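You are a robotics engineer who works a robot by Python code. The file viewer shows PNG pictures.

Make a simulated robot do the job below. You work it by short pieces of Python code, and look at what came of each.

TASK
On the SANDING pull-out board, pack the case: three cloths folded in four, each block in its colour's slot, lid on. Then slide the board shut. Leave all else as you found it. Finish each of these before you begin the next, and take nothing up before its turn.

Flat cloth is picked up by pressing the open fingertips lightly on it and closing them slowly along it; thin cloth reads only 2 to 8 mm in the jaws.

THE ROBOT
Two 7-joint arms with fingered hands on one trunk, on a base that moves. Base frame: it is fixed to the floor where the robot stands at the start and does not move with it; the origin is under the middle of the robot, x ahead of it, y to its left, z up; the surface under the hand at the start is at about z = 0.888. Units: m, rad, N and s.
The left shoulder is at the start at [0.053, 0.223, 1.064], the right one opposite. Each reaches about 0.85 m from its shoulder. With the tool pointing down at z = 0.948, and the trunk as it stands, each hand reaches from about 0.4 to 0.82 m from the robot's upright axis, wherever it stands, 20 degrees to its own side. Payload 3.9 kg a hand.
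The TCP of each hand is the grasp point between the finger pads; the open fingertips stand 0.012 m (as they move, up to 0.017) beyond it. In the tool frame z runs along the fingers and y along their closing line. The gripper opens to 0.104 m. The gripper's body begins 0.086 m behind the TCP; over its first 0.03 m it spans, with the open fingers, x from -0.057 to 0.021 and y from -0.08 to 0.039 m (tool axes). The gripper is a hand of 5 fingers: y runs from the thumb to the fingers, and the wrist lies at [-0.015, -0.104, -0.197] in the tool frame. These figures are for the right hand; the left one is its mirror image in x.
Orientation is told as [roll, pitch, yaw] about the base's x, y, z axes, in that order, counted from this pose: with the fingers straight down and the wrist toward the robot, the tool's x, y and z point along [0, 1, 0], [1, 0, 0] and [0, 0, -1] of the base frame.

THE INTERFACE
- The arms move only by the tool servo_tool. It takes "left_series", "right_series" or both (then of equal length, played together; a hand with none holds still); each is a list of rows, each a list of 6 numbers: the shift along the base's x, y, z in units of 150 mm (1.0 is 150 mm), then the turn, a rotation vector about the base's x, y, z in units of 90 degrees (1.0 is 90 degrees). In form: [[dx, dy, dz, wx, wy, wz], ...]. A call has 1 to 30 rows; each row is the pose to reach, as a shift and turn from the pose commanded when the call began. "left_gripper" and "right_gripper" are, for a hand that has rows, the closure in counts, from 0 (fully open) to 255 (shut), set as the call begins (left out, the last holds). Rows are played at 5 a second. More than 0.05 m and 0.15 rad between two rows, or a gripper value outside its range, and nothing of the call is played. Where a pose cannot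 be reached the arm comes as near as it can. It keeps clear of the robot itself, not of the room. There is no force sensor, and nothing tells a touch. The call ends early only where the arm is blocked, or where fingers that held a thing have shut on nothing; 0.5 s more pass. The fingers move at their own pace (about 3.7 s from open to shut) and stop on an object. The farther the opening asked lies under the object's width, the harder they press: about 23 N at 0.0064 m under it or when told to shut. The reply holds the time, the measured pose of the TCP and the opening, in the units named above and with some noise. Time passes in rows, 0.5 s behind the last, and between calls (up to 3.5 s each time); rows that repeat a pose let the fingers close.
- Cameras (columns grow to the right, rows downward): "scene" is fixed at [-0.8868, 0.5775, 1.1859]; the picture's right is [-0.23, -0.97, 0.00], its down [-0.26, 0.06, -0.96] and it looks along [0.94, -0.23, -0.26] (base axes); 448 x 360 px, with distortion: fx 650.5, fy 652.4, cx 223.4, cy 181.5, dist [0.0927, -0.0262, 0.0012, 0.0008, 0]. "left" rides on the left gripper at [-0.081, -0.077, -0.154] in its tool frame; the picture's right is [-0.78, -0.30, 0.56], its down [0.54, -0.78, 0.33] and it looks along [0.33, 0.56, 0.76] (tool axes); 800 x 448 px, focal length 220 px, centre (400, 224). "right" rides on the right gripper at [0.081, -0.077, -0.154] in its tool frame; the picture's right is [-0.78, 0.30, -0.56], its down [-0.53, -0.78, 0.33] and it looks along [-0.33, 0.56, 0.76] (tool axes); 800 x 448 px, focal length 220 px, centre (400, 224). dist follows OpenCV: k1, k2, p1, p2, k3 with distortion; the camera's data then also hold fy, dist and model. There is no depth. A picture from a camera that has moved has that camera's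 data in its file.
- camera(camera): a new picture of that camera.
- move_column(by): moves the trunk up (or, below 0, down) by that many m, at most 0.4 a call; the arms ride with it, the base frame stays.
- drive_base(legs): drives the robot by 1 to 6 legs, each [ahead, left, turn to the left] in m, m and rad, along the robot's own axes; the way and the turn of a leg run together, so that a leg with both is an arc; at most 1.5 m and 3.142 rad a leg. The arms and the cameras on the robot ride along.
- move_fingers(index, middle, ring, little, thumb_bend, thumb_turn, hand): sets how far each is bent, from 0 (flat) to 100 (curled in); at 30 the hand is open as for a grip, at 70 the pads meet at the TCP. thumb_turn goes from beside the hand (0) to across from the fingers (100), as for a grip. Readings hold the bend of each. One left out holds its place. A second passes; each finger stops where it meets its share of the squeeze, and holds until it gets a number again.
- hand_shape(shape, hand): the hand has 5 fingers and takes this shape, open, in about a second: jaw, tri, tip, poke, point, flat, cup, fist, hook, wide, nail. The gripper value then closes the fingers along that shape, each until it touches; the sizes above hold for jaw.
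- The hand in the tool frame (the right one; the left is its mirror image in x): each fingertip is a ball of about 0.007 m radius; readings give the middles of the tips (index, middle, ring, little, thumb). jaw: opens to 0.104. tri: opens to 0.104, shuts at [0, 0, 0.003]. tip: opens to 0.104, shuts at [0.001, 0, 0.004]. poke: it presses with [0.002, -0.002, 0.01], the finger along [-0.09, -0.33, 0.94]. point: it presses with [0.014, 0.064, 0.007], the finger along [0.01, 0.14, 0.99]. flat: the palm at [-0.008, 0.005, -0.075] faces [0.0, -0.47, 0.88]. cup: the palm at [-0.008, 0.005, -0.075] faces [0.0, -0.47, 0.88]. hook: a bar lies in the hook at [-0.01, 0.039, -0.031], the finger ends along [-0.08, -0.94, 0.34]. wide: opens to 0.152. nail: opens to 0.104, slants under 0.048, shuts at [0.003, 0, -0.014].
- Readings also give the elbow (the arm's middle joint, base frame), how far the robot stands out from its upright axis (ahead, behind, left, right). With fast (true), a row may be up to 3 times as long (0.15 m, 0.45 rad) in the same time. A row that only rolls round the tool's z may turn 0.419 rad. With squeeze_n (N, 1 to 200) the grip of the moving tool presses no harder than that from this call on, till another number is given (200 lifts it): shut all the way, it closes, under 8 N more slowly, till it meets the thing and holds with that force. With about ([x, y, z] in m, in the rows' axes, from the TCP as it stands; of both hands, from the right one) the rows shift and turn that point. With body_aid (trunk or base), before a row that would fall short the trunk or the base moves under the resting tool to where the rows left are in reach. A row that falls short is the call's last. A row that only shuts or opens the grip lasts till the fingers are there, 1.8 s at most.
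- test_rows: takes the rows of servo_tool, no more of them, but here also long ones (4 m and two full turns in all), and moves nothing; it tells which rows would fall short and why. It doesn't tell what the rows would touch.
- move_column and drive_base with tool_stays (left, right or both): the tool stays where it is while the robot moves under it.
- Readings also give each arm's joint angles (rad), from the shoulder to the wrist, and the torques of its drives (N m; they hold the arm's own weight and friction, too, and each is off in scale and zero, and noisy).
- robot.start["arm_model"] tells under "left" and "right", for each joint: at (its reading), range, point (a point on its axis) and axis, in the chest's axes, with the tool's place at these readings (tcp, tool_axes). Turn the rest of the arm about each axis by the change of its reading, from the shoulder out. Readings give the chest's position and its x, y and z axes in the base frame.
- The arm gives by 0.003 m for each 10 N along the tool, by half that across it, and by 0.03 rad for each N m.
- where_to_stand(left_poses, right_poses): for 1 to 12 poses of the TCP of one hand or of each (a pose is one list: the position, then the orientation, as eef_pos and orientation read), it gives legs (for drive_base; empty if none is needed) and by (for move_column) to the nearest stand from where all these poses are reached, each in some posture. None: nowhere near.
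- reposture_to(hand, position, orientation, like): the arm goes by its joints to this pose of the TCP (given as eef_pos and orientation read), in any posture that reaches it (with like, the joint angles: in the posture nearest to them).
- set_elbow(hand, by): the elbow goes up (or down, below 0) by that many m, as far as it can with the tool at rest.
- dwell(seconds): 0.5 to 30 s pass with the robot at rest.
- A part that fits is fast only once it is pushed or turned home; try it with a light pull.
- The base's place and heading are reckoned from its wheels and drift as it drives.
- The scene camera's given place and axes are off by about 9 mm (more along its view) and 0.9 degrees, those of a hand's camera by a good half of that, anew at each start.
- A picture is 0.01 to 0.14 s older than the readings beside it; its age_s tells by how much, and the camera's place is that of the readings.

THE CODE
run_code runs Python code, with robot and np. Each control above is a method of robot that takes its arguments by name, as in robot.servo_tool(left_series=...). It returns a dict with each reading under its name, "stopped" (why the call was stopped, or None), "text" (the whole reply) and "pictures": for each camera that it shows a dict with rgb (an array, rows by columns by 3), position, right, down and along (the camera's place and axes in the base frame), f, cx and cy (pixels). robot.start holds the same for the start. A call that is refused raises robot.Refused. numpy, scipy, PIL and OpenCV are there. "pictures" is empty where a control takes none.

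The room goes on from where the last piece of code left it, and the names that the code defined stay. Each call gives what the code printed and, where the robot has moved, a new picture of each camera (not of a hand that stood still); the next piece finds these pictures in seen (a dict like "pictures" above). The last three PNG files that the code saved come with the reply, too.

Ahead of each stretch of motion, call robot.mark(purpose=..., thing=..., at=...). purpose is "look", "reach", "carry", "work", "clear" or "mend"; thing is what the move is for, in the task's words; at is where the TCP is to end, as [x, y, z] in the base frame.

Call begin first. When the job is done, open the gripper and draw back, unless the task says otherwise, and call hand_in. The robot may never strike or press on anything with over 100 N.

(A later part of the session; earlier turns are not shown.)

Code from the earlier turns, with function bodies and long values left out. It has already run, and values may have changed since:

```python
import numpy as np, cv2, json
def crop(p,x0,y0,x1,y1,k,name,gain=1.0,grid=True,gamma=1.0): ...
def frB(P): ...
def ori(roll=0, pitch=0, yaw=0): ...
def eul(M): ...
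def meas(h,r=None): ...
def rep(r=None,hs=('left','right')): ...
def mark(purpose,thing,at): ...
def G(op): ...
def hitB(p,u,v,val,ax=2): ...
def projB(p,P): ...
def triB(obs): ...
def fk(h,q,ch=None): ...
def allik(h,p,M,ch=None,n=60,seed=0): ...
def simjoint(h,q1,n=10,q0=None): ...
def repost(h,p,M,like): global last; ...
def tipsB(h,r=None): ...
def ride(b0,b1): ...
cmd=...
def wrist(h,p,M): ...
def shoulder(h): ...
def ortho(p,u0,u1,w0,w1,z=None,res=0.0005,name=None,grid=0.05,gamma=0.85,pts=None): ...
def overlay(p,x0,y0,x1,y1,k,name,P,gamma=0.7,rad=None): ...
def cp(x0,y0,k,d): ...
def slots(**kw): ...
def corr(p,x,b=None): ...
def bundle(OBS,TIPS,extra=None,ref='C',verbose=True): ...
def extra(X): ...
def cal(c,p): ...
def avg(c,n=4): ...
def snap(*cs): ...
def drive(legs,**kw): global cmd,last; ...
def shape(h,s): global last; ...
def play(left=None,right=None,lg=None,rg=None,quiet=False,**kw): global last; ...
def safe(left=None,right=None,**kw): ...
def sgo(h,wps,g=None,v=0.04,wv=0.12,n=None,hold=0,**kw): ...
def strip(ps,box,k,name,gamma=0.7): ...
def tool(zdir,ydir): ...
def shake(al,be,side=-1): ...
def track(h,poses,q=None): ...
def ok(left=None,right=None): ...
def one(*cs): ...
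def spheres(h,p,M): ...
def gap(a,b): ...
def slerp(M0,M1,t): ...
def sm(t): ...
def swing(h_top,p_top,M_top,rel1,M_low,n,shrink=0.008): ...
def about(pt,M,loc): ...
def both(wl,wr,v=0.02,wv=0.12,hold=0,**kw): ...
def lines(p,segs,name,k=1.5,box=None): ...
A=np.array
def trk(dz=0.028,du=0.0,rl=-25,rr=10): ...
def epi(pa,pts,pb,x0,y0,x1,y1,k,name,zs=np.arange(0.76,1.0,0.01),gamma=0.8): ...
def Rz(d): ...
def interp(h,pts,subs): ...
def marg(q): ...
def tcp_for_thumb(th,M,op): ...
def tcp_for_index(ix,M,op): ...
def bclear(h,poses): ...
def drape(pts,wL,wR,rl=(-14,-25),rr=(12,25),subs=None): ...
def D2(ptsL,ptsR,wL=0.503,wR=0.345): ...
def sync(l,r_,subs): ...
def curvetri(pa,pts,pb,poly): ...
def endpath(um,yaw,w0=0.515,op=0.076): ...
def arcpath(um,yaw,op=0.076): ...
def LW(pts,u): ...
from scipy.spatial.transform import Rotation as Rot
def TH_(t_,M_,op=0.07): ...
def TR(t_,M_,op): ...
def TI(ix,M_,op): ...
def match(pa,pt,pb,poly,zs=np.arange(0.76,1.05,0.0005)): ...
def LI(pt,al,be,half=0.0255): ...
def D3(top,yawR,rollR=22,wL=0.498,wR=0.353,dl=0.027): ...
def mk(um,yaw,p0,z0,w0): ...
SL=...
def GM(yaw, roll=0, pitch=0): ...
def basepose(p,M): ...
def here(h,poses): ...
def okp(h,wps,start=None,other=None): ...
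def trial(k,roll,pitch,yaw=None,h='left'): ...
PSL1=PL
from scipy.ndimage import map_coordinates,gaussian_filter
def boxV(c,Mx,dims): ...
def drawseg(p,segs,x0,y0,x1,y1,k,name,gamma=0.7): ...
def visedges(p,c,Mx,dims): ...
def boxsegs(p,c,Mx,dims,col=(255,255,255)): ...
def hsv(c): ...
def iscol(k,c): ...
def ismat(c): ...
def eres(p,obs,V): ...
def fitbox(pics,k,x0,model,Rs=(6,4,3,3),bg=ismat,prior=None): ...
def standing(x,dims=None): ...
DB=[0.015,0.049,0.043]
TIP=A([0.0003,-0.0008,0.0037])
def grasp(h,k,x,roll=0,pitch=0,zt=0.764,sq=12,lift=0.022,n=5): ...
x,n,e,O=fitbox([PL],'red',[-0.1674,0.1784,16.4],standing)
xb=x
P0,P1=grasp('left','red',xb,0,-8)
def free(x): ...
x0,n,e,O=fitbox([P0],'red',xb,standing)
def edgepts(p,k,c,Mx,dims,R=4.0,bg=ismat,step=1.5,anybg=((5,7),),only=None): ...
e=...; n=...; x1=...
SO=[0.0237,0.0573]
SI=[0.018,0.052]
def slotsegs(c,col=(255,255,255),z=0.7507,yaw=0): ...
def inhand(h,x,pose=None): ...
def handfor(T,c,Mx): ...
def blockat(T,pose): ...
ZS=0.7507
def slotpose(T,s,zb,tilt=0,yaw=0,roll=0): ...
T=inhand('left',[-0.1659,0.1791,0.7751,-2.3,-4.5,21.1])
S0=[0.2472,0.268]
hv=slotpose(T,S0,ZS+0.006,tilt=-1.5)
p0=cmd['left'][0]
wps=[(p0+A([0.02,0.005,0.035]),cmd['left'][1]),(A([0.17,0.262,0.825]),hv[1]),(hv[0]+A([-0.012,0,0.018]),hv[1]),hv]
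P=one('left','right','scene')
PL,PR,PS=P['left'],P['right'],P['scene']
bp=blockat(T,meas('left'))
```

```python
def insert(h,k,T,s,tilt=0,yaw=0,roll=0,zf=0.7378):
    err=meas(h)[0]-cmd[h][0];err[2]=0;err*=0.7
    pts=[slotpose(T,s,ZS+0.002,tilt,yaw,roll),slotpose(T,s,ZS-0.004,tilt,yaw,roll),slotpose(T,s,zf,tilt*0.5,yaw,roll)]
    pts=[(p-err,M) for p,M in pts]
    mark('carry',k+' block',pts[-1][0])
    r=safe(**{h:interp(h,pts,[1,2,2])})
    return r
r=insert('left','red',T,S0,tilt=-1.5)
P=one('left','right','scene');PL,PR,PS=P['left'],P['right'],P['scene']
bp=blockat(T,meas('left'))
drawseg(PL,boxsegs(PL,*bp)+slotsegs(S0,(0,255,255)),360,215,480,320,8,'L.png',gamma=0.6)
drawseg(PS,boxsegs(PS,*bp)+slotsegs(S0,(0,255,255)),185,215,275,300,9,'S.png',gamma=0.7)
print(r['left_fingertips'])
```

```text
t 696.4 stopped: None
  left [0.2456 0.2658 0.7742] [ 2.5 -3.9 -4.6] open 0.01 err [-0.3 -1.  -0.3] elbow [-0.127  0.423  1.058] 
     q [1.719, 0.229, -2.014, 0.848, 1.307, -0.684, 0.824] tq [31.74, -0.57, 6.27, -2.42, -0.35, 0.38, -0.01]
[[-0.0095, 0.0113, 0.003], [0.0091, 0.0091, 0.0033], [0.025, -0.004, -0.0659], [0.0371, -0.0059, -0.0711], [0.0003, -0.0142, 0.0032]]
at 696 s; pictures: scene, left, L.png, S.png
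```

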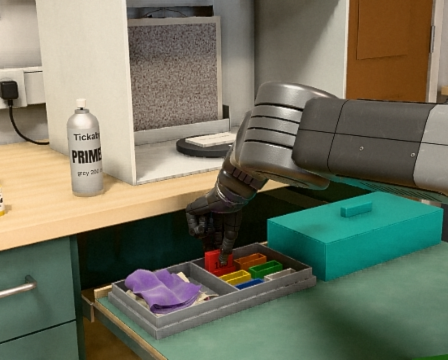

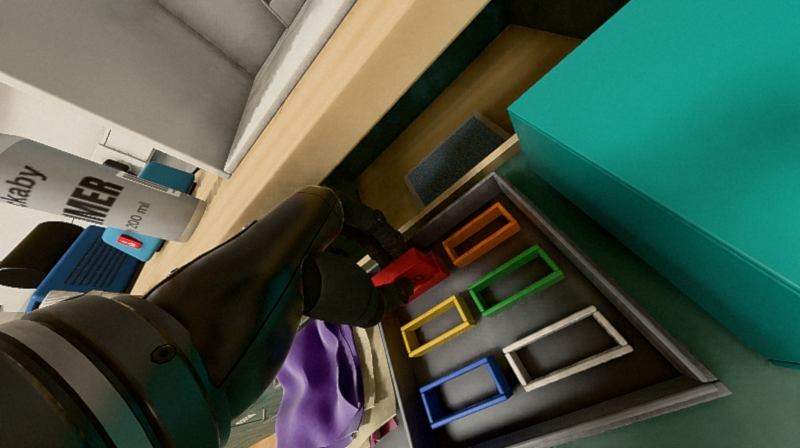

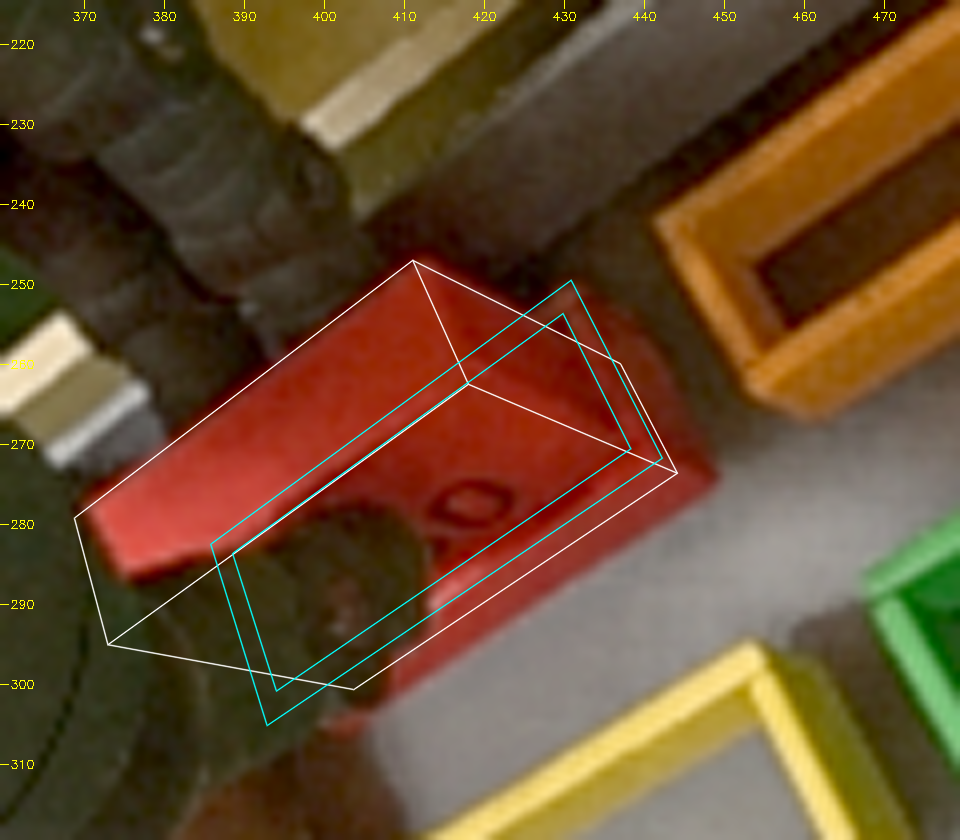

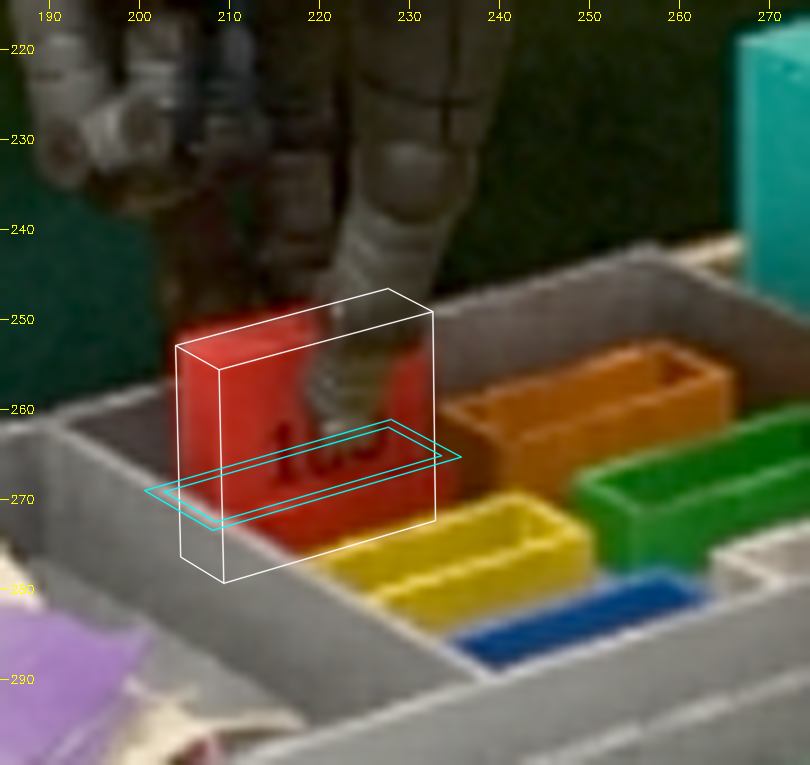

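```python
def release(h,k,op=0.021):
    p,M=cmd[h];g='lg' if h=='left' else 'rg'
    mark('clear',k+' block',p+A([-0.004,0,0.03]))
    return safe(**{h:interp(h,[(p,M),(p+A([-0.001,0,0.010]),M),(p+A([-0.004,0,0.028]),M)],[1,1,1]),g:G(op)},quiet=True)
release('left','red')
Mo=GM(-103.4,0,-5)
mark('reach','orange block',[-0.155,-0.03,0.768])
r=sgo('left',[(A([0.19,0.245,0.84]),ori(2,-8,-12)),(A([-0.12,0.0,0.845]),Mo),(A([-0.155,-0.030,0.802]),Mo)],g=G(0.04),v=0.04,wv=0.14,hold=1)
P=one('left','scene');PL,PS=P['left'],P['scene']
xo,n,e,O=fitbox([PL],'orange',[-0.1551,-0.0301,-98.9],standing);print(xo,n,e,sorted(set((a,b) for a,b,q in O[0])))
drawseg(PL,boxsegs(PL,*standing(xo)),360,220,480,320,8,'L.png',gamma=0.6)
drawseg(PS,boxsegs(PS,A([*S0,0.737+0.0215]),np.eye(3),DB),185,235,275,300,9,'S.png',gamma=0.7)
```

```text
t 702.3 stopped: None
  left [-0.155  -0.0307  0.8025] [   0.1   -4.8 -103.3] open 0.0386 err [-0.  -0.7  0.5] elbow [-0.123  0.376  1.078] 
     q [1.77, 0.087, -1.862, 1.709, 1.81, -0.569, -0.333] tq [21.96, 0.21, 9.14, -0.45, 0.16, 0.59, -0.08]
[ -0.1579  -0.0343 -98.7674] 76 0.11 [(0, 2), (0, 4), (3, 7), (4, 5), (5, 7)]
at 702 s; pictures: scene, left, L.png, S.png
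```

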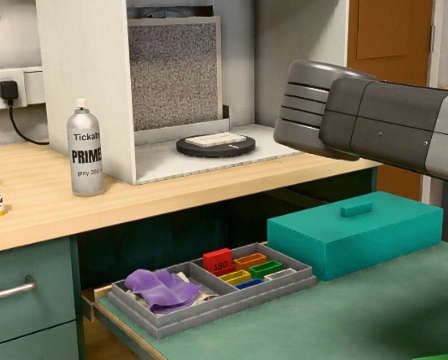

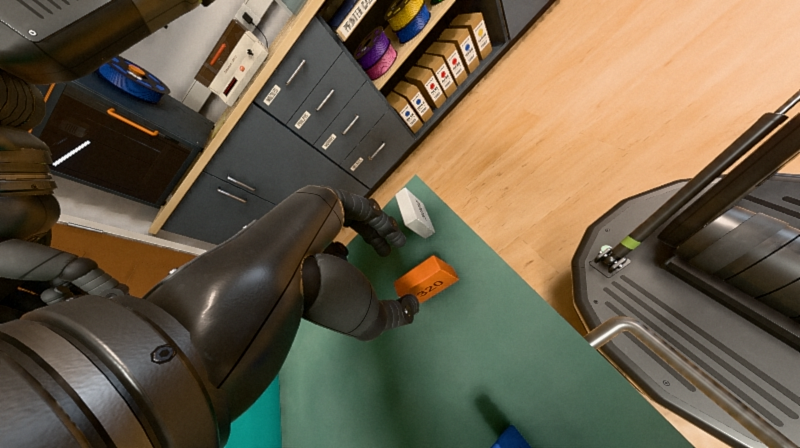

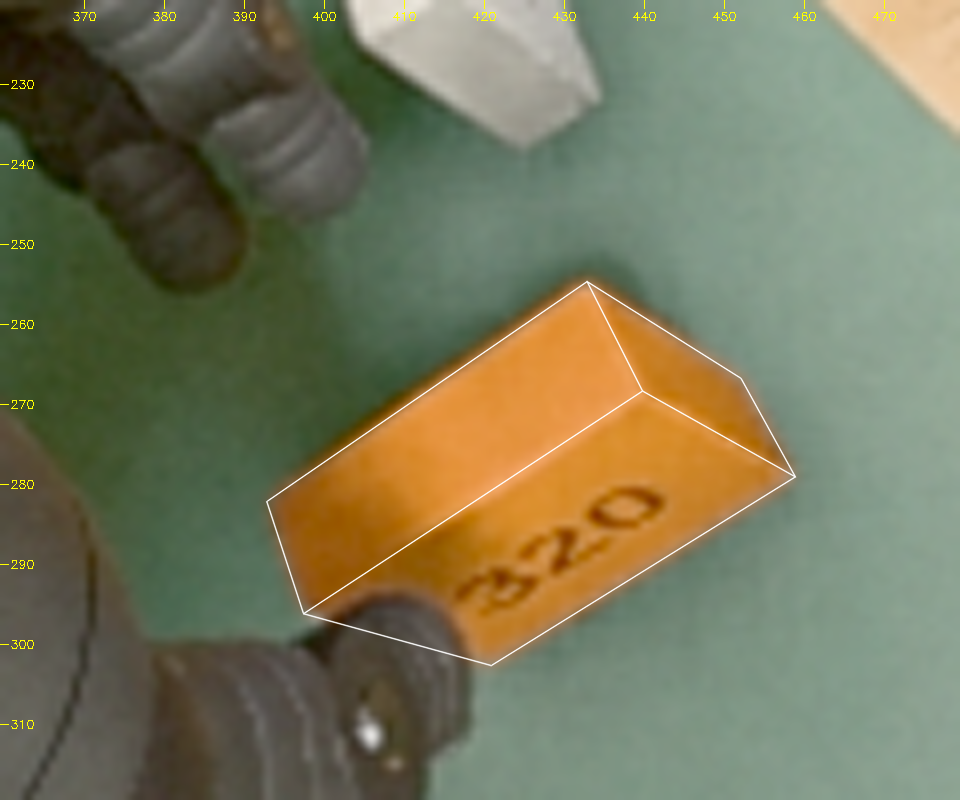

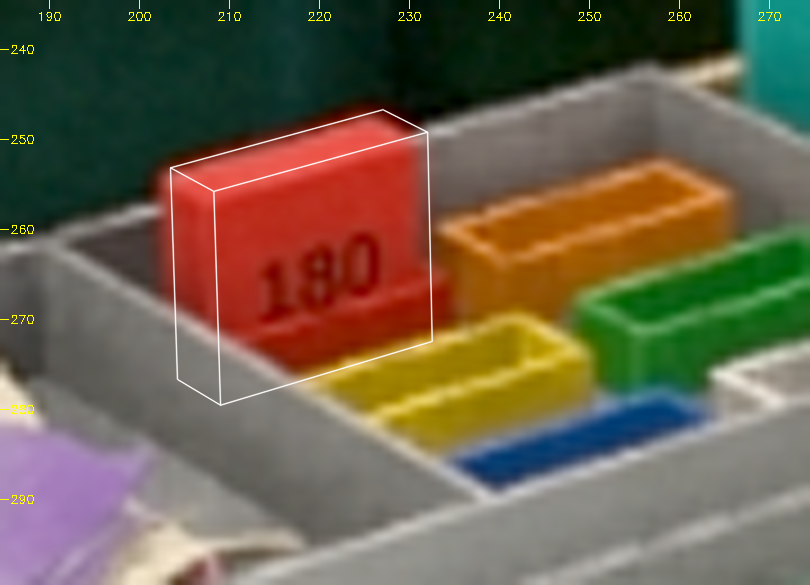

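```python
def pick(h,k,xb,roll=0,pitch=0,dy=-4.5,**kw):
    P0,P1=grasp(h,k,[xb[0],xb[1],xb[2]+dy],roll,pitch,**kw)
    z=0.7535+kw.get('lift',0.022)
    x1,n,e,O=fitbox([P1],k,[xb[0],xb[1],z,0,pitch*0.6,xb[2]],free,Rs=(5,4,3,3),prior=lambda x:A([(x[2]-z)/0.001,x[3]/3,(x[4]-0.6*pitch)/10]))
    print('lifted',np.round(x1,4),n,e,sorted(set((a,b) for a,b,q in O[0])))
    drawseg(P1,boxsegs(P1,*free(x1)),*((360,220,480,320) if h=='left' else (320,220,440,320)),9,'L.png',gamma=0.6)
    return x1,P1
x1,P1=pick('left','orange',xo,0,-5)
T=inhand('left',x1);print(T[0],eul(slotpose(T,S0,ZS)[1]))
```

```text
t 706.7 stopped: None
  left [-0.1581 -0.0351  0.7896] [   0.1   -4.8 -103.2] open 0.0103 err [ 0.1 -0.4 -0.2] elbow [-0.122  0.37   1.07 ] 
     q [1.751, 0.07, -1.878, 1.698, 1.78, -0.55, -0.318] tq [23.24, -0.08, 9.21, 0.3, 0.1, 0.64, 0.03]
[[-0.0096, 0.0116, 0.0046], [0.0093, 0.01, 0.0031], [0.0247, -0.0054, -0.0651], [0.0371, -0.005, -0.0713], [0.0007, -0.0137, 0.0039]]
lifted [ -0.158   -0.0363   0.7755  -0.0192  -2.0143 -99.492 ] 64 0.18 [(0, 2), (0, 4), (4, 5), (5, 7)]
[ 0.0004 -0.0001  0.0142] [ 0.0038 -2.8015 -3.69  ]
at 707 s; pictures: scene, left, L.png
```

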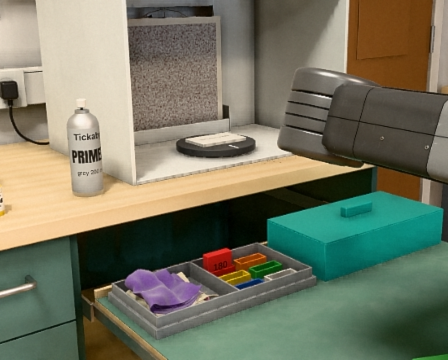

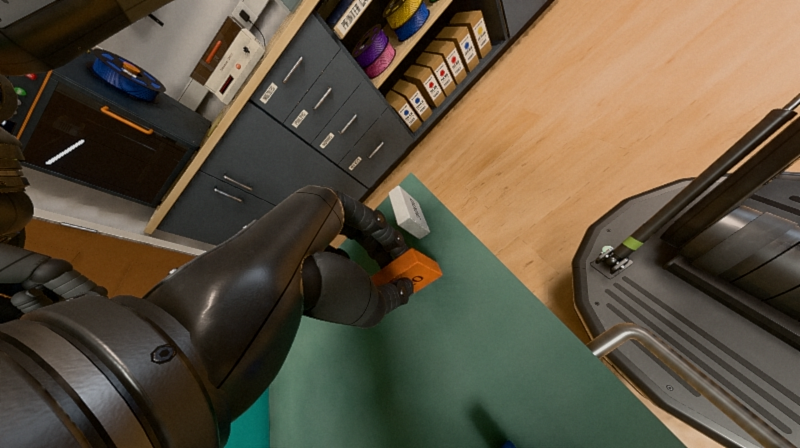

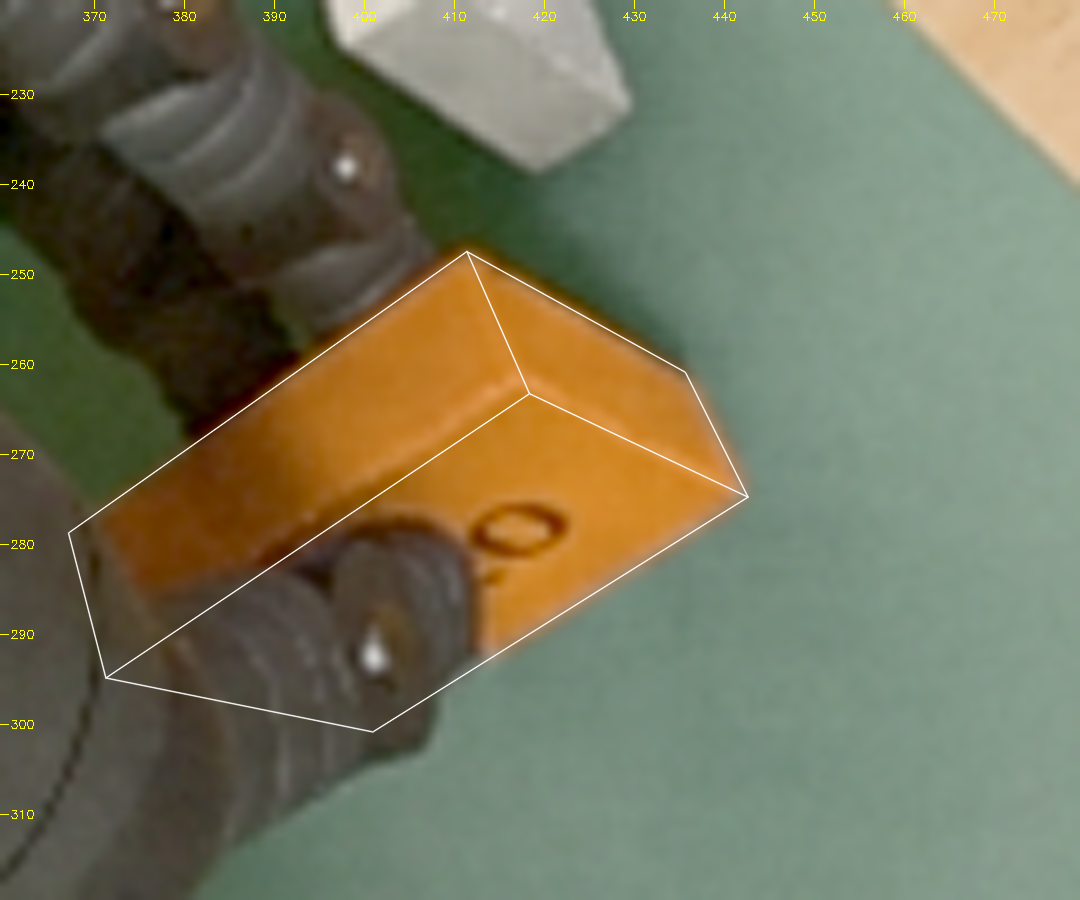

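```python
SL2={'red':(0.2472,0.268),'orange':(0.2472,0.1988),'yellow':(0.2032,0.268),'green':(0.2032,0.1988),'blue':(0.159,0.268),'white':(0.159,0.1988)}
def carry(h,k,T,tilt=0,yaw=0,roll=0,zc=0.828,test=False):
    s=SL2[k];hv=slotpose(T,s,ZS+0.006,tilt,yaw,roll);p0,M0=cmd[h]
    d=hv[0]-p0;d[2]=0;d/=np.linalg.norm(d)
    wps=[(A([*(p0+0.02*d)[:2],zc-0.003]),slerp(M0,hv[1],0.04)),(A([*(hv[0]-0.07*d)[:2],zc]),hv[1]),(hv[0]-0.010*d+A([0,0,0.018]),hv[1]),hv]
    if test: return okp(h,wps+[slotpose(T,s,0.7378,tilt*0.5,yaw,roll)])
    mark('carry',k+' block',hv[0])
    return sgo(h,wps,v=0.036,wv=0.14,hold=1)
def look(h,k,T,box=None):
    global PL,PR,PS
    P=one('left','right','scene');PL,PR,PS=P['left'],P['right'],P['scene']
    bp=blockat(T,meas(h));s=SL2[k]
    segs=slotsegs(s,(0,255,255))+sum([slotsegs(SL2[j],(0,0,255)) for j in SL2 if j!=k],[])
    drawseg(P[h],boxsegs(P[h],*bp)+segs,*((360,215,490,325) if h=='left' else (310,215,440,325)),8,'L.png',gamma=0.6)
    q=projB(PS,bp[0])[0].astype(int)
    drawseg(PS,boxsegs(PS,*bp)+slotsegs(s,(0,255,255)),q[0]-40,q[1]-30,q[0]+40,q[1]+35,10,'S.png',gamma=0.7)
print(carry('left','orange',T,tilt=-2,test=True))
r=carry('left','orange',T,tilt=-2);look('left','orange',T)
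```

```text
OK
TEXT: ['stopped in row 18 (left hand): the held thing left the tool; the commanded pose is now the measured one']
STOPPED stopped in row 18 (left hand): the held thing left the tool; the commanded pose is now the measured one
t 710.5 stopped: stopped in row 18 (left hand): the held thing left the tool; the commanded pose is now the measured one
  left [0.2456 0.1978 0.7924] [ 0.6 -4.7 -3.8] open 0.0 err [0. 0. 0.] elbow [-0.122  0.38   1.058] 
     q [1.717, 0.101, -1.962, 0.778, 1.281, -0.745, 0.892] tq [30.68, -0.94, 5.61, -3.02, -0.42, 0.42, 0.05]
at 711 s; pictures: scene, left, L.png, S.png
```

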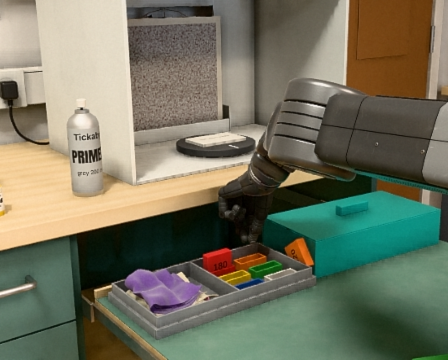

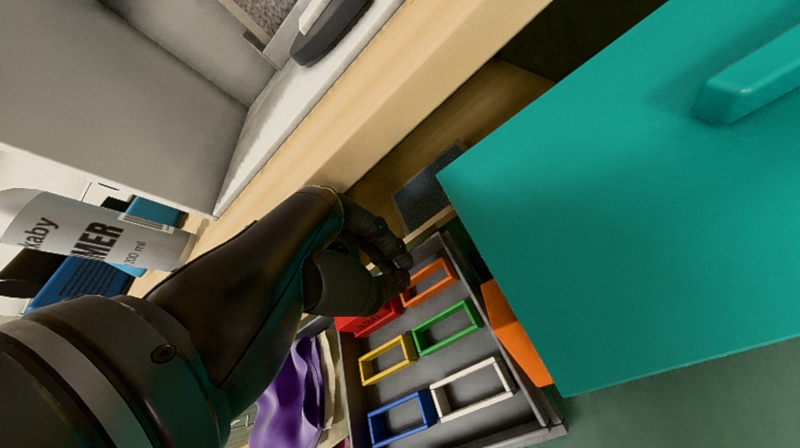

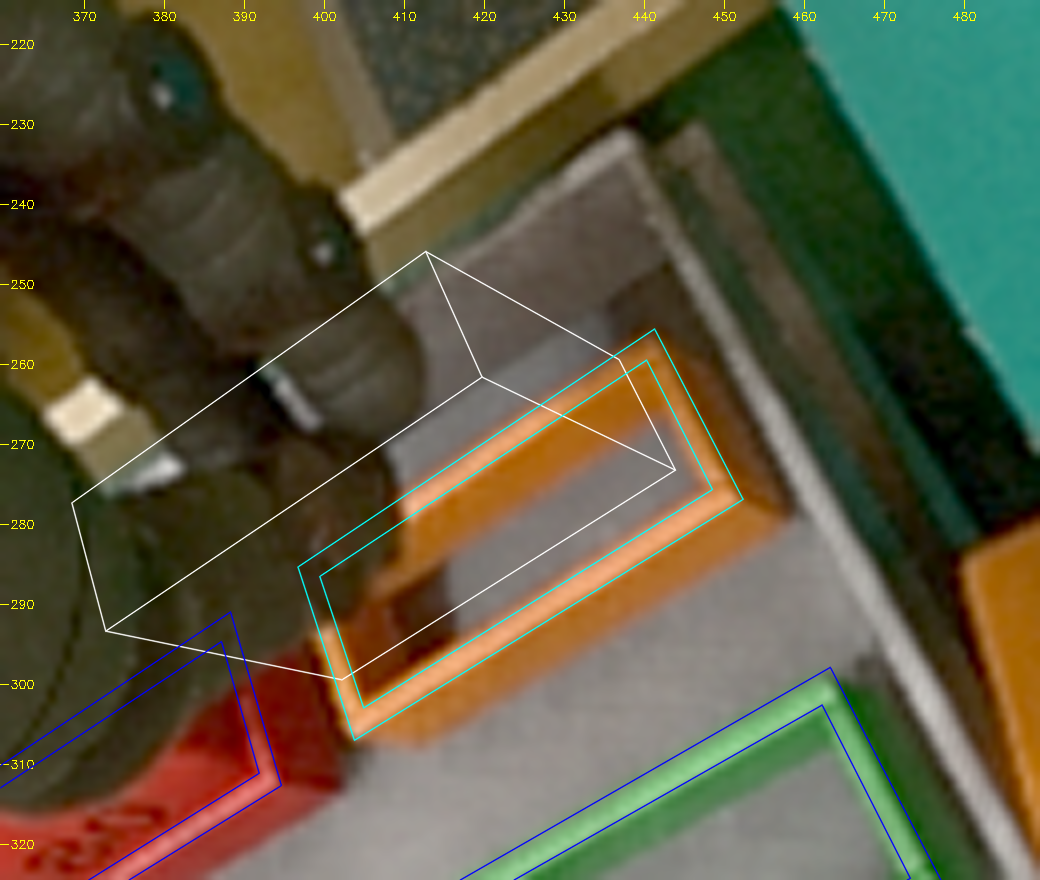

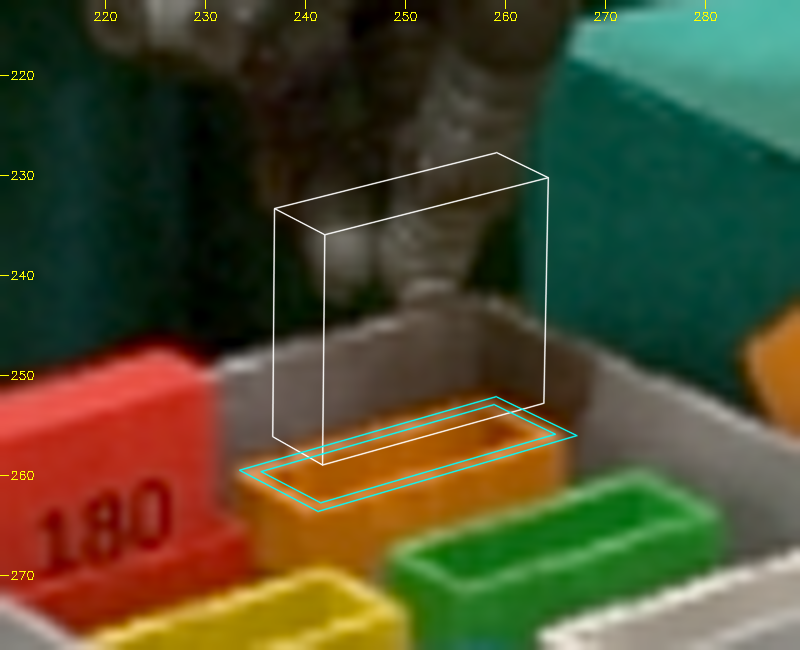

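```python
P=one('left','right','scene');PL,PR,PS=P['left'],P['right'],P['scene']
crop(PL,440,240,620,448,5,'L.png',gamma=0.6)
crop(PR,190,120,450,350,4,'R.png',gamma=0.7)
crop(PS,250,180,448,310,5,'S.png',gamma=0.7)
rep()
```

```text
t 710.5 stopped: stopped in row 18 (left hand): the held thing left the tool; the commanded pose is now the measured one
  left [0.2456 0.1978 0.7924] [ 0.6 -4.7 -3.8] open 0.0 err [0. 0. 0.] elbow [-0.122  0.38   1.058] 
     q [1.717, 0.101, -1.962, 0.778, 1.281, -0.745, 0.892] tq [30.68, -0.94, 5.61, -3.02, -0.42, 0.42, 0.05]
  right [ 0.1007 -0.1404  0.92  ] [ 15.2 -15.2  19.7] open 0.0248 err [ 0.7 -0.4  0. ] elbow [-0.296 -0.364  1.016] 
     q [1.346, 1.098, -1.033, 1.616, 1.574, -0.845, 0.115] tq [10.04, 3.24, 5.09, 2.06, 0.29, 0.97, -0.12]
at 711 s; pictures: L.png, R.png, S.png
```

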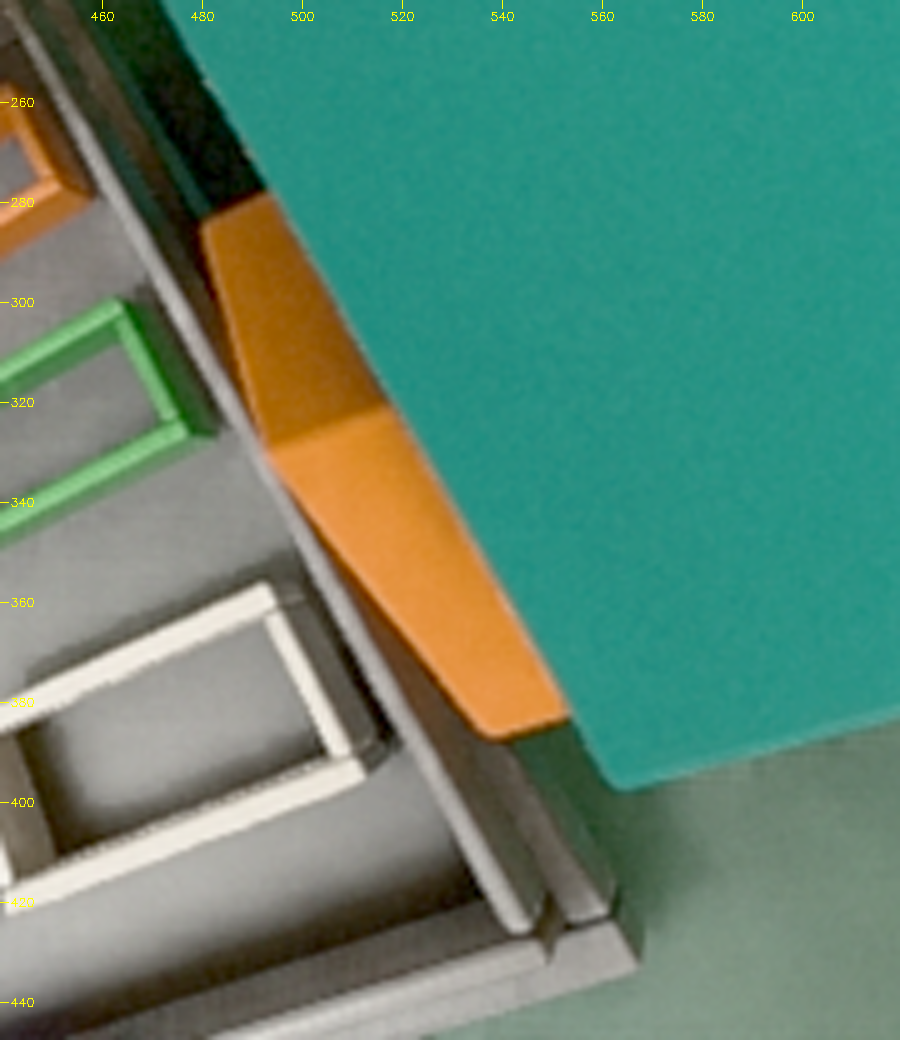

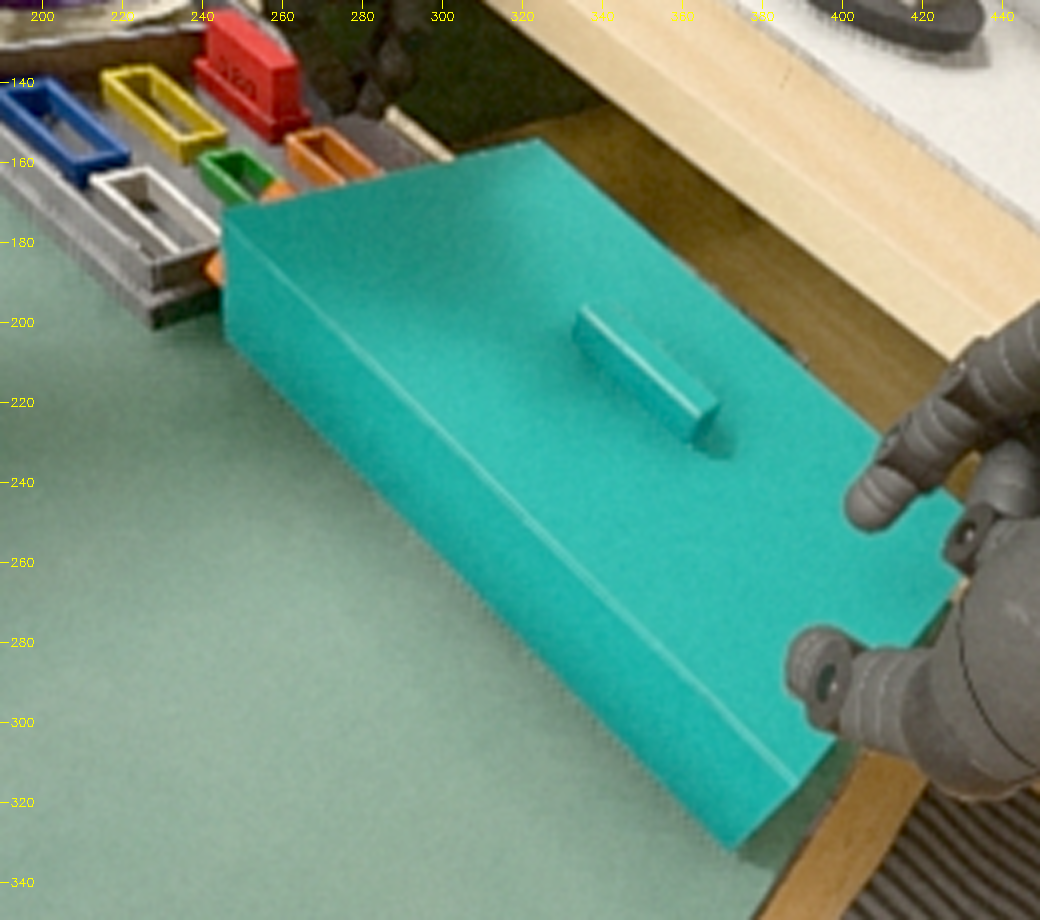

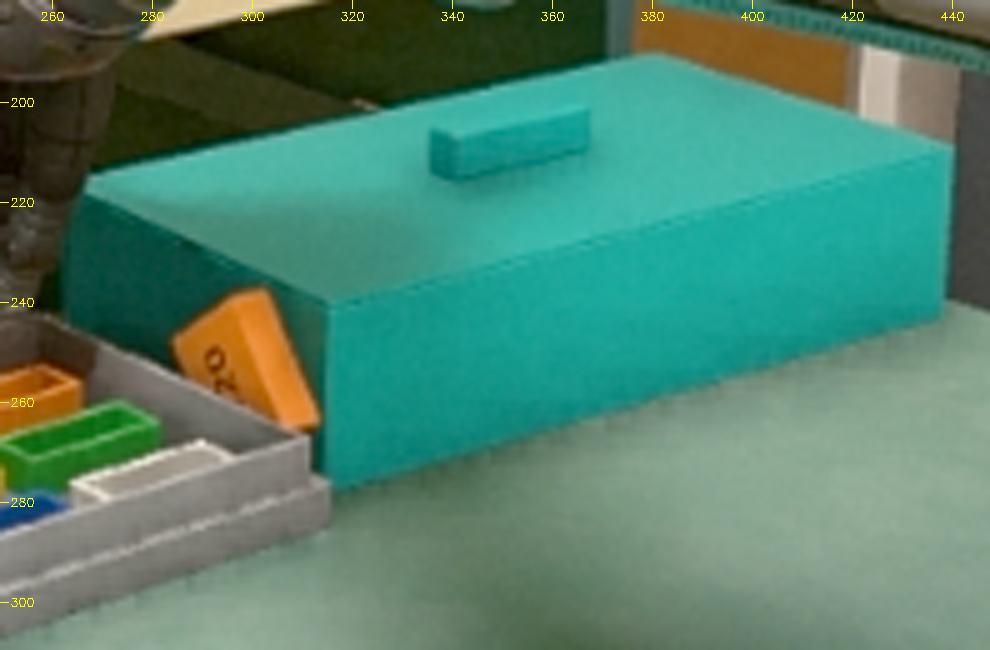

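```python
print('NL',triB([(PL,563,397),(PR,245,172),(PS,315,240)]))
print('FL',triB([(PL,436,175),(PR,324.5,154.5),(PS,267,215)]))
print('NR',triB([(PR,389,316),(PS,439.5,208.5)]))
print('NRb',triB([(PR,372.5,332),(PS,438.5,243)]),'NLb',triB([(PR,245.5,204),(PS,315,278)]))
print('FR',hitB(PS,381,190,0.80,2))
print('knob',triB([(PR,335,196),(PS,340,207)]),triB([(PR,365,226),(PS,367.5,202)]))
print('blk top L',triB([(PL,493,329.5),(PS,297,239)]),'far',triB([(PL,479.5,284.5),(PS,284,248)]),'near',triB([(PL,536,387),(PS,309,266)]))
print('case NR rim',triB([(PL,548,428),(PS,311,266.5)]),'ledge',triB([(PL,562,422),(PS,315,275)]))
```

```text
NL (array([0.145 , 0.1377, 0.8007]), array([3. , 0.4, 0.4]))
FL (array([0.2951, 0.1252, 0.8038]), array([2.6, 0.9, 1. ]))
NR (array([ 0.1287, -0.1659,  0.7979]), array([2.8, 1.9]))
NRb (array([ 0.1284, -0.1662,  0.7294]), array([1. , 0.8])) NLb (array([0.1436, 0.1384, 0.7319]), array([0.3, 0.3]))
FR [ 0.2838 -0.1724  0.8   ]
knob (array([0.2112, 0.0168, 0.8181]), array([0., 0.])) (array([ 0.2081, -0.0536,  0.8137]), array([1. , 0.8]))
blk top L (array([0.1782, 0.1504, 0.7955]), array([1.3, 0.4])) far (array([0.2125, 0.1497, 0.768 ]), array([0.4, 0.2])) near (array([0.1465, 0.1525, 0.7571]), array([3.9, 1.1]))
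case NR rim (array([0.1313, 0.1587, 0.7625]), array([1.1, 0.3])) ledge (array([0.1289, 0.1528, 0.7467]), array([0.8, 0.2]))
at 711 s; pictures: none, as the robot has not moved
```

```python
Mk=ori(0,-10,0)
mark('mend','orange block (fell between lid and case)',[0.205,0.148,0.79])
r=sgo('left',[(A([0.232,0.185,0.815]),ori(0,-7,-2)),(A([0.212,0.150,0.825]),Mk)],v=0.02)
shape('left','poke')
print(np.round(tipsB('left'),4))
P=one('left','right','scene');PL,PR,PS=P['left'],P['right'],P['scene']
crop(PS,220,160,380,300,6,'S.png',gamma=0.6)
crop(PL,330,180,560,400,4,'L.png',gamma=0.6)
```

```text
t 712.2 stopped: None
  left [0.2117 0.1499 0.8256] [  0.1 -10.1   0.1] open 0.0 err [-0.3 -0.1  0.6] elbow [-0.123  0.38   1.094] 
     q [1.833, 0.096, -2.026, 1.07, 1.04, -0.862, 1.353] tq [29.3, -0.27, 7.05, -2.9, -0.46, 0.17, -0.07]
left poke 0.0 [70.0, 90.0, 92.0, 92.0, 100.0, 91.0] [[-0.0021, 0.003, 0.0038], [0.0088, -0.0031, -0.0419], [0.0244, -0.0068, -0.0513], [0.0373, -0.0082, -0.0558], [-0.0123, 0.0001, -0.0372]]
[[0.2151 0.1478 0.8224]
 [0.2011 0.1586 0.8663]
 [0.1958 0.1742 0.875 ]
 [0.1936 0.187  0.8792]
 [0.2052 0.1375 0.8622]]
at 714 s; pictures: scene, left, S.png, L.png
```

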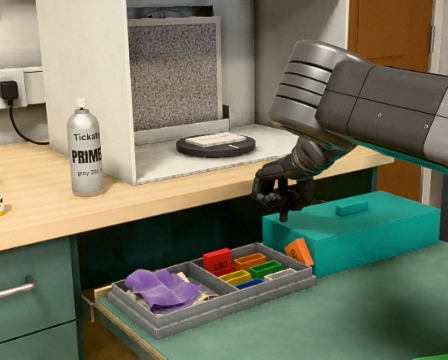

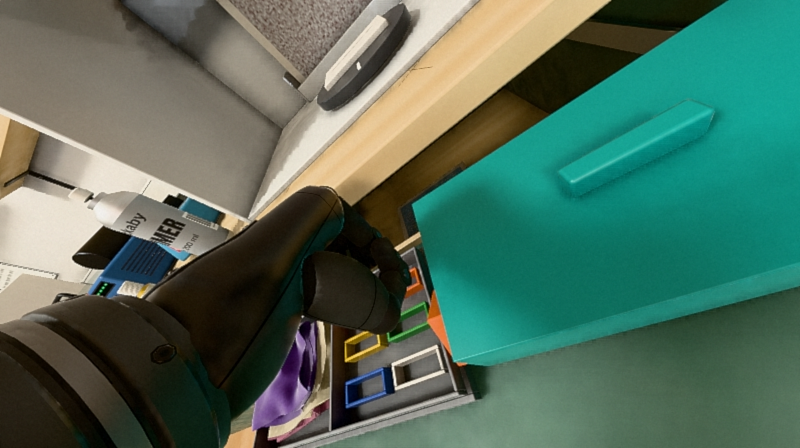

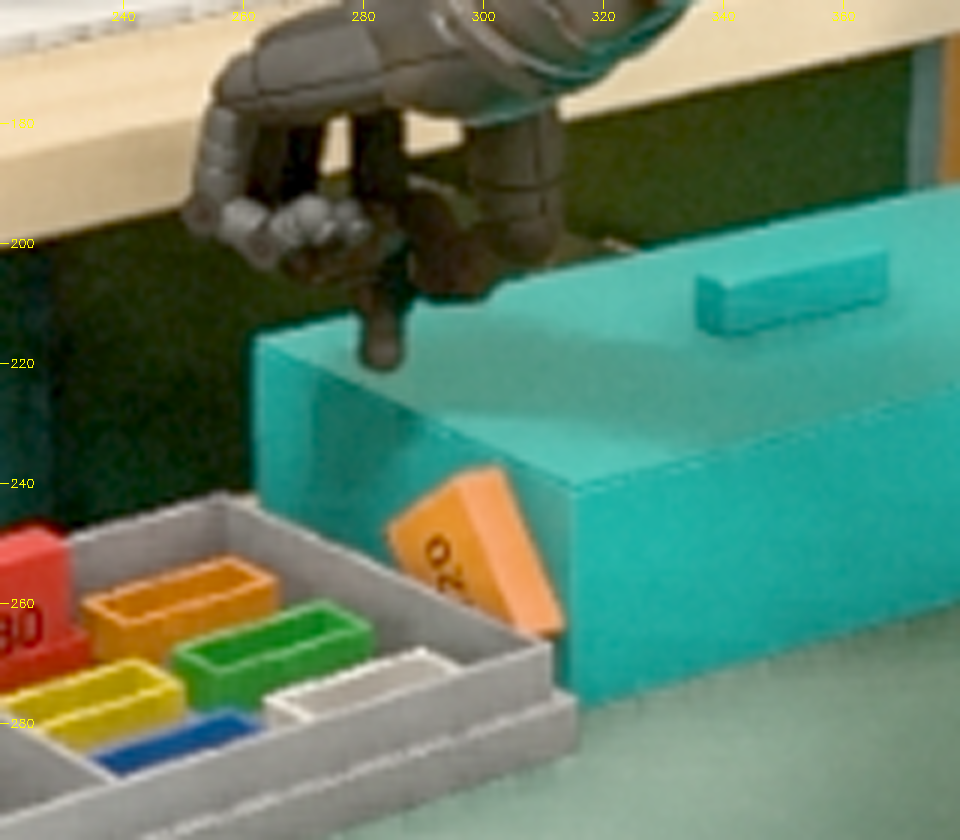

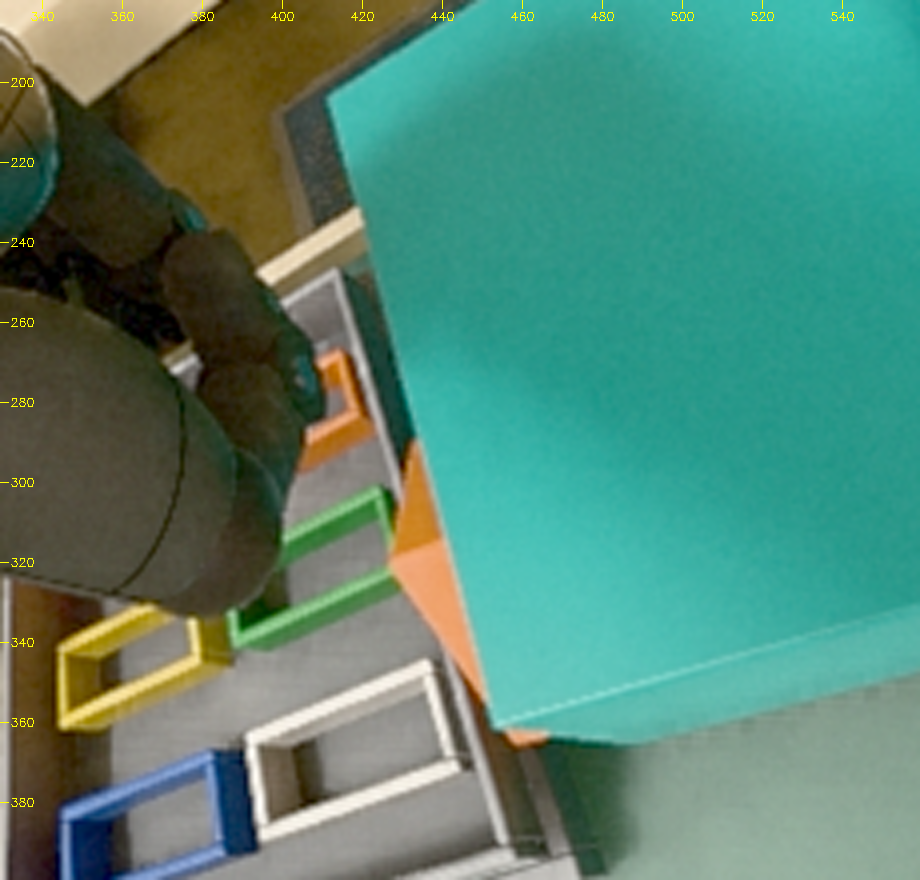

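```python
Mk=GM(0,-25,-10);IT=A([-0.0021,0.003,0.0038])
def PK(u,z,w=0.1465): return (A([u,w,z])-Mk@IT,Mk)
L=interp('left',[PK(0.209,0.803),PK(0.204,0.788),PK(0.186,0.791),PK(0.170,0.790),PK(0.180,0.797),PK(0.194,0.794)],[4,2,3,3,1,2])
print(ok(left=L))
mark('mend','orange block (roll it out of the gap)',L[-1][0])
r=safe(left=L)
P=one('left','right','scene');PL,PR,PS=P['left'],P['right'],P['scene']
crop(PS,240,180,360,300,8,'S.png',gamma=0.6)
crop(PL,360,220,560,400,4,'L.png',gamma=0.6)
```

```text
OK
t 717.3 stopped: None
  left [0.1899 0.1496 0.7958] [-25.4  -8.9   4.2] open 0.0 err [-0.4 -0.2 -0.2] elbow [-0.135  0.458  1.048] 
     q [1.681, 0.34, -1.894, 1.278, 0.787, -0.588, 1.695] tq [27.96, -0.62, 8.78, -0.73, -0.47, 0.24, 0.02]
at 717 s; pictures: scene, left, S.png, L.png
```

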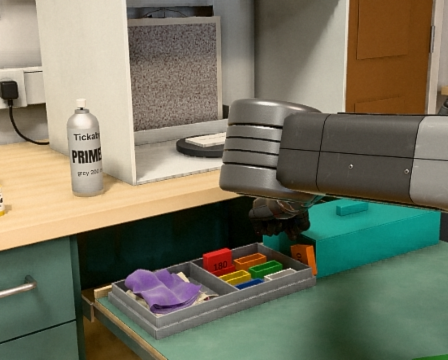

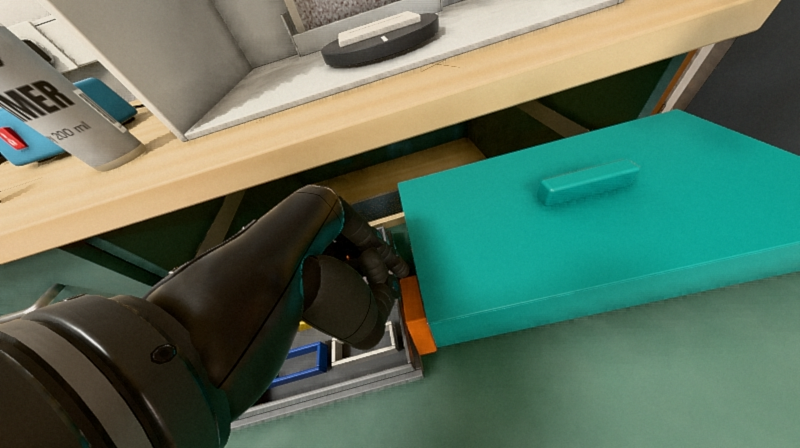

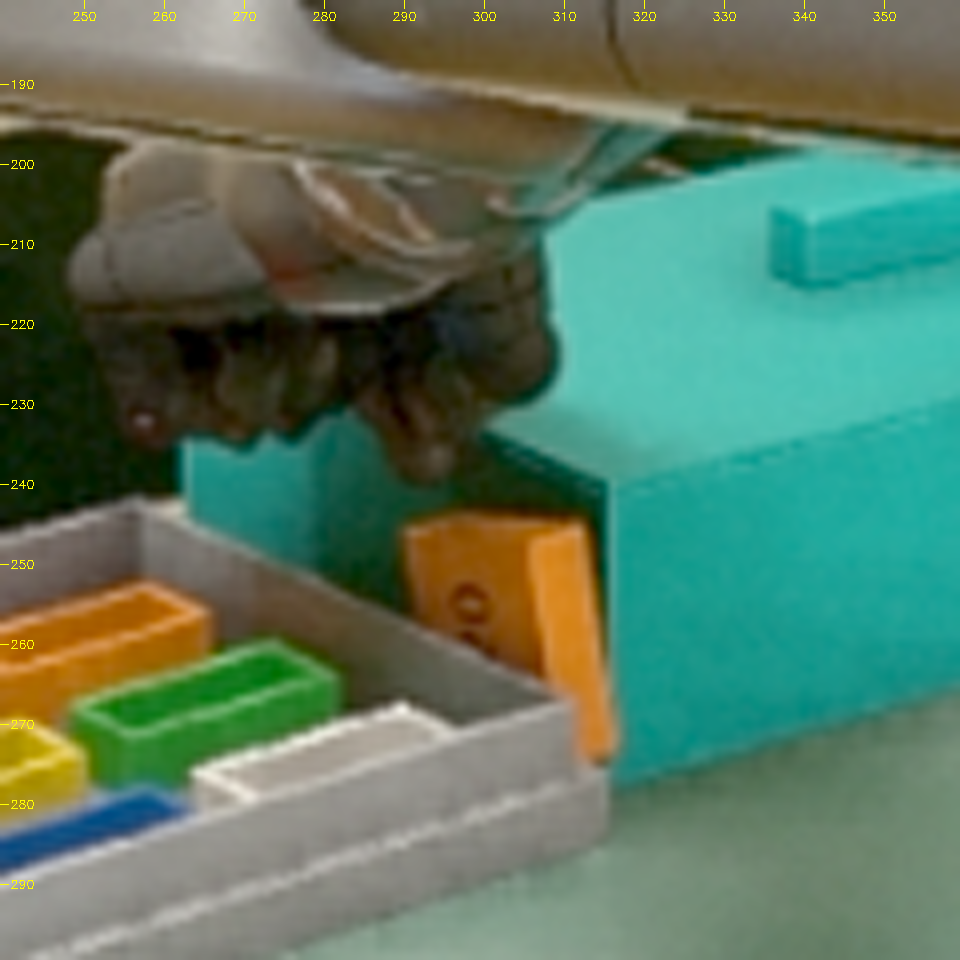

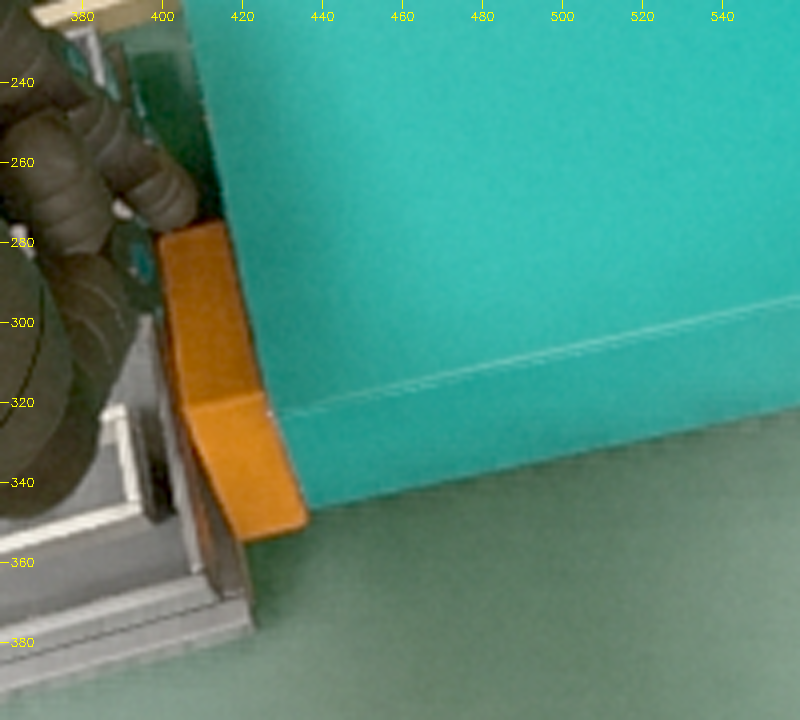

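```python
print(triB([(PL,399,278.5),(PS,290,245.5)]),triB([(PL,405,321),(PS,305.5,247)]),triB([(PL,419,355),(PS,312,275)]))
print('lid NL',triB([(PL,428,323),(PS,315.5,240)]))
print(triB([(PL,401,269),(PS,293.5,236.5)]),tipsB('left')[0])
```

```text
(array([0.1933, 0.1525, 0.7794]), array([0.1, 0.1])) (array([0.1526, 0.1535, 0.7895]), array([0.7, 0.3])) (array([0.1377, 0.1529, 0.744 ]), array([1.8, 0.8]))
lid NL (array([0.144 , 0.1378, 0.8006]), array([0.6, 0.2]))
(array([0.1915, 0.147 , 0.7956]), array([1. , 0.5])) [0.1916 0.1457 0.7946]
at 717 s; pictures: none, as the robot has not moved
```

```python
pts=[PK(0.205,0.790),PK(0.203,0.775),PK(0.186,0.776),PK(0.169,0.788),PK(0.149,0.794),PK(0.129,0.794),PK(0.111,0.788)]
L=interp('left',pts,[2,2,3,3,3,3,3])
print(ok(left=L))
mark('mend','orange block (roll it out of the gap)',L[-1][0])
r=safe(left=L)
P=one('left','right','scene');PL,PR,PS=P['left'],P['right'],P['scene']
crop(PS,260,200,380,320,8,'S.png',gamma=0.6)
crop(PL,350,190,550,370,5,'L.png',gamma=0.6)
crop(PR,190,140,310,250,8,'R.png',gamma=0.7)
```

```text
OK
t 721.5 stopped: None
  left [0.1066 0.1502 0.7909] [-25.4  -9.    4.4] open 0.0 err [-0.8  0.4  0.9] elbow [-0.151  0.502  1.038] 
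     q [1.642, 0.485, -1.848, 1.669, 0.534, -0.813, 1.922] tq [24.9, -0.15, 9.01, 0.39, -0.49, 0.21, -0.12]
at 722 s; pictures: scene, left, S.png, L.png, R.png
```

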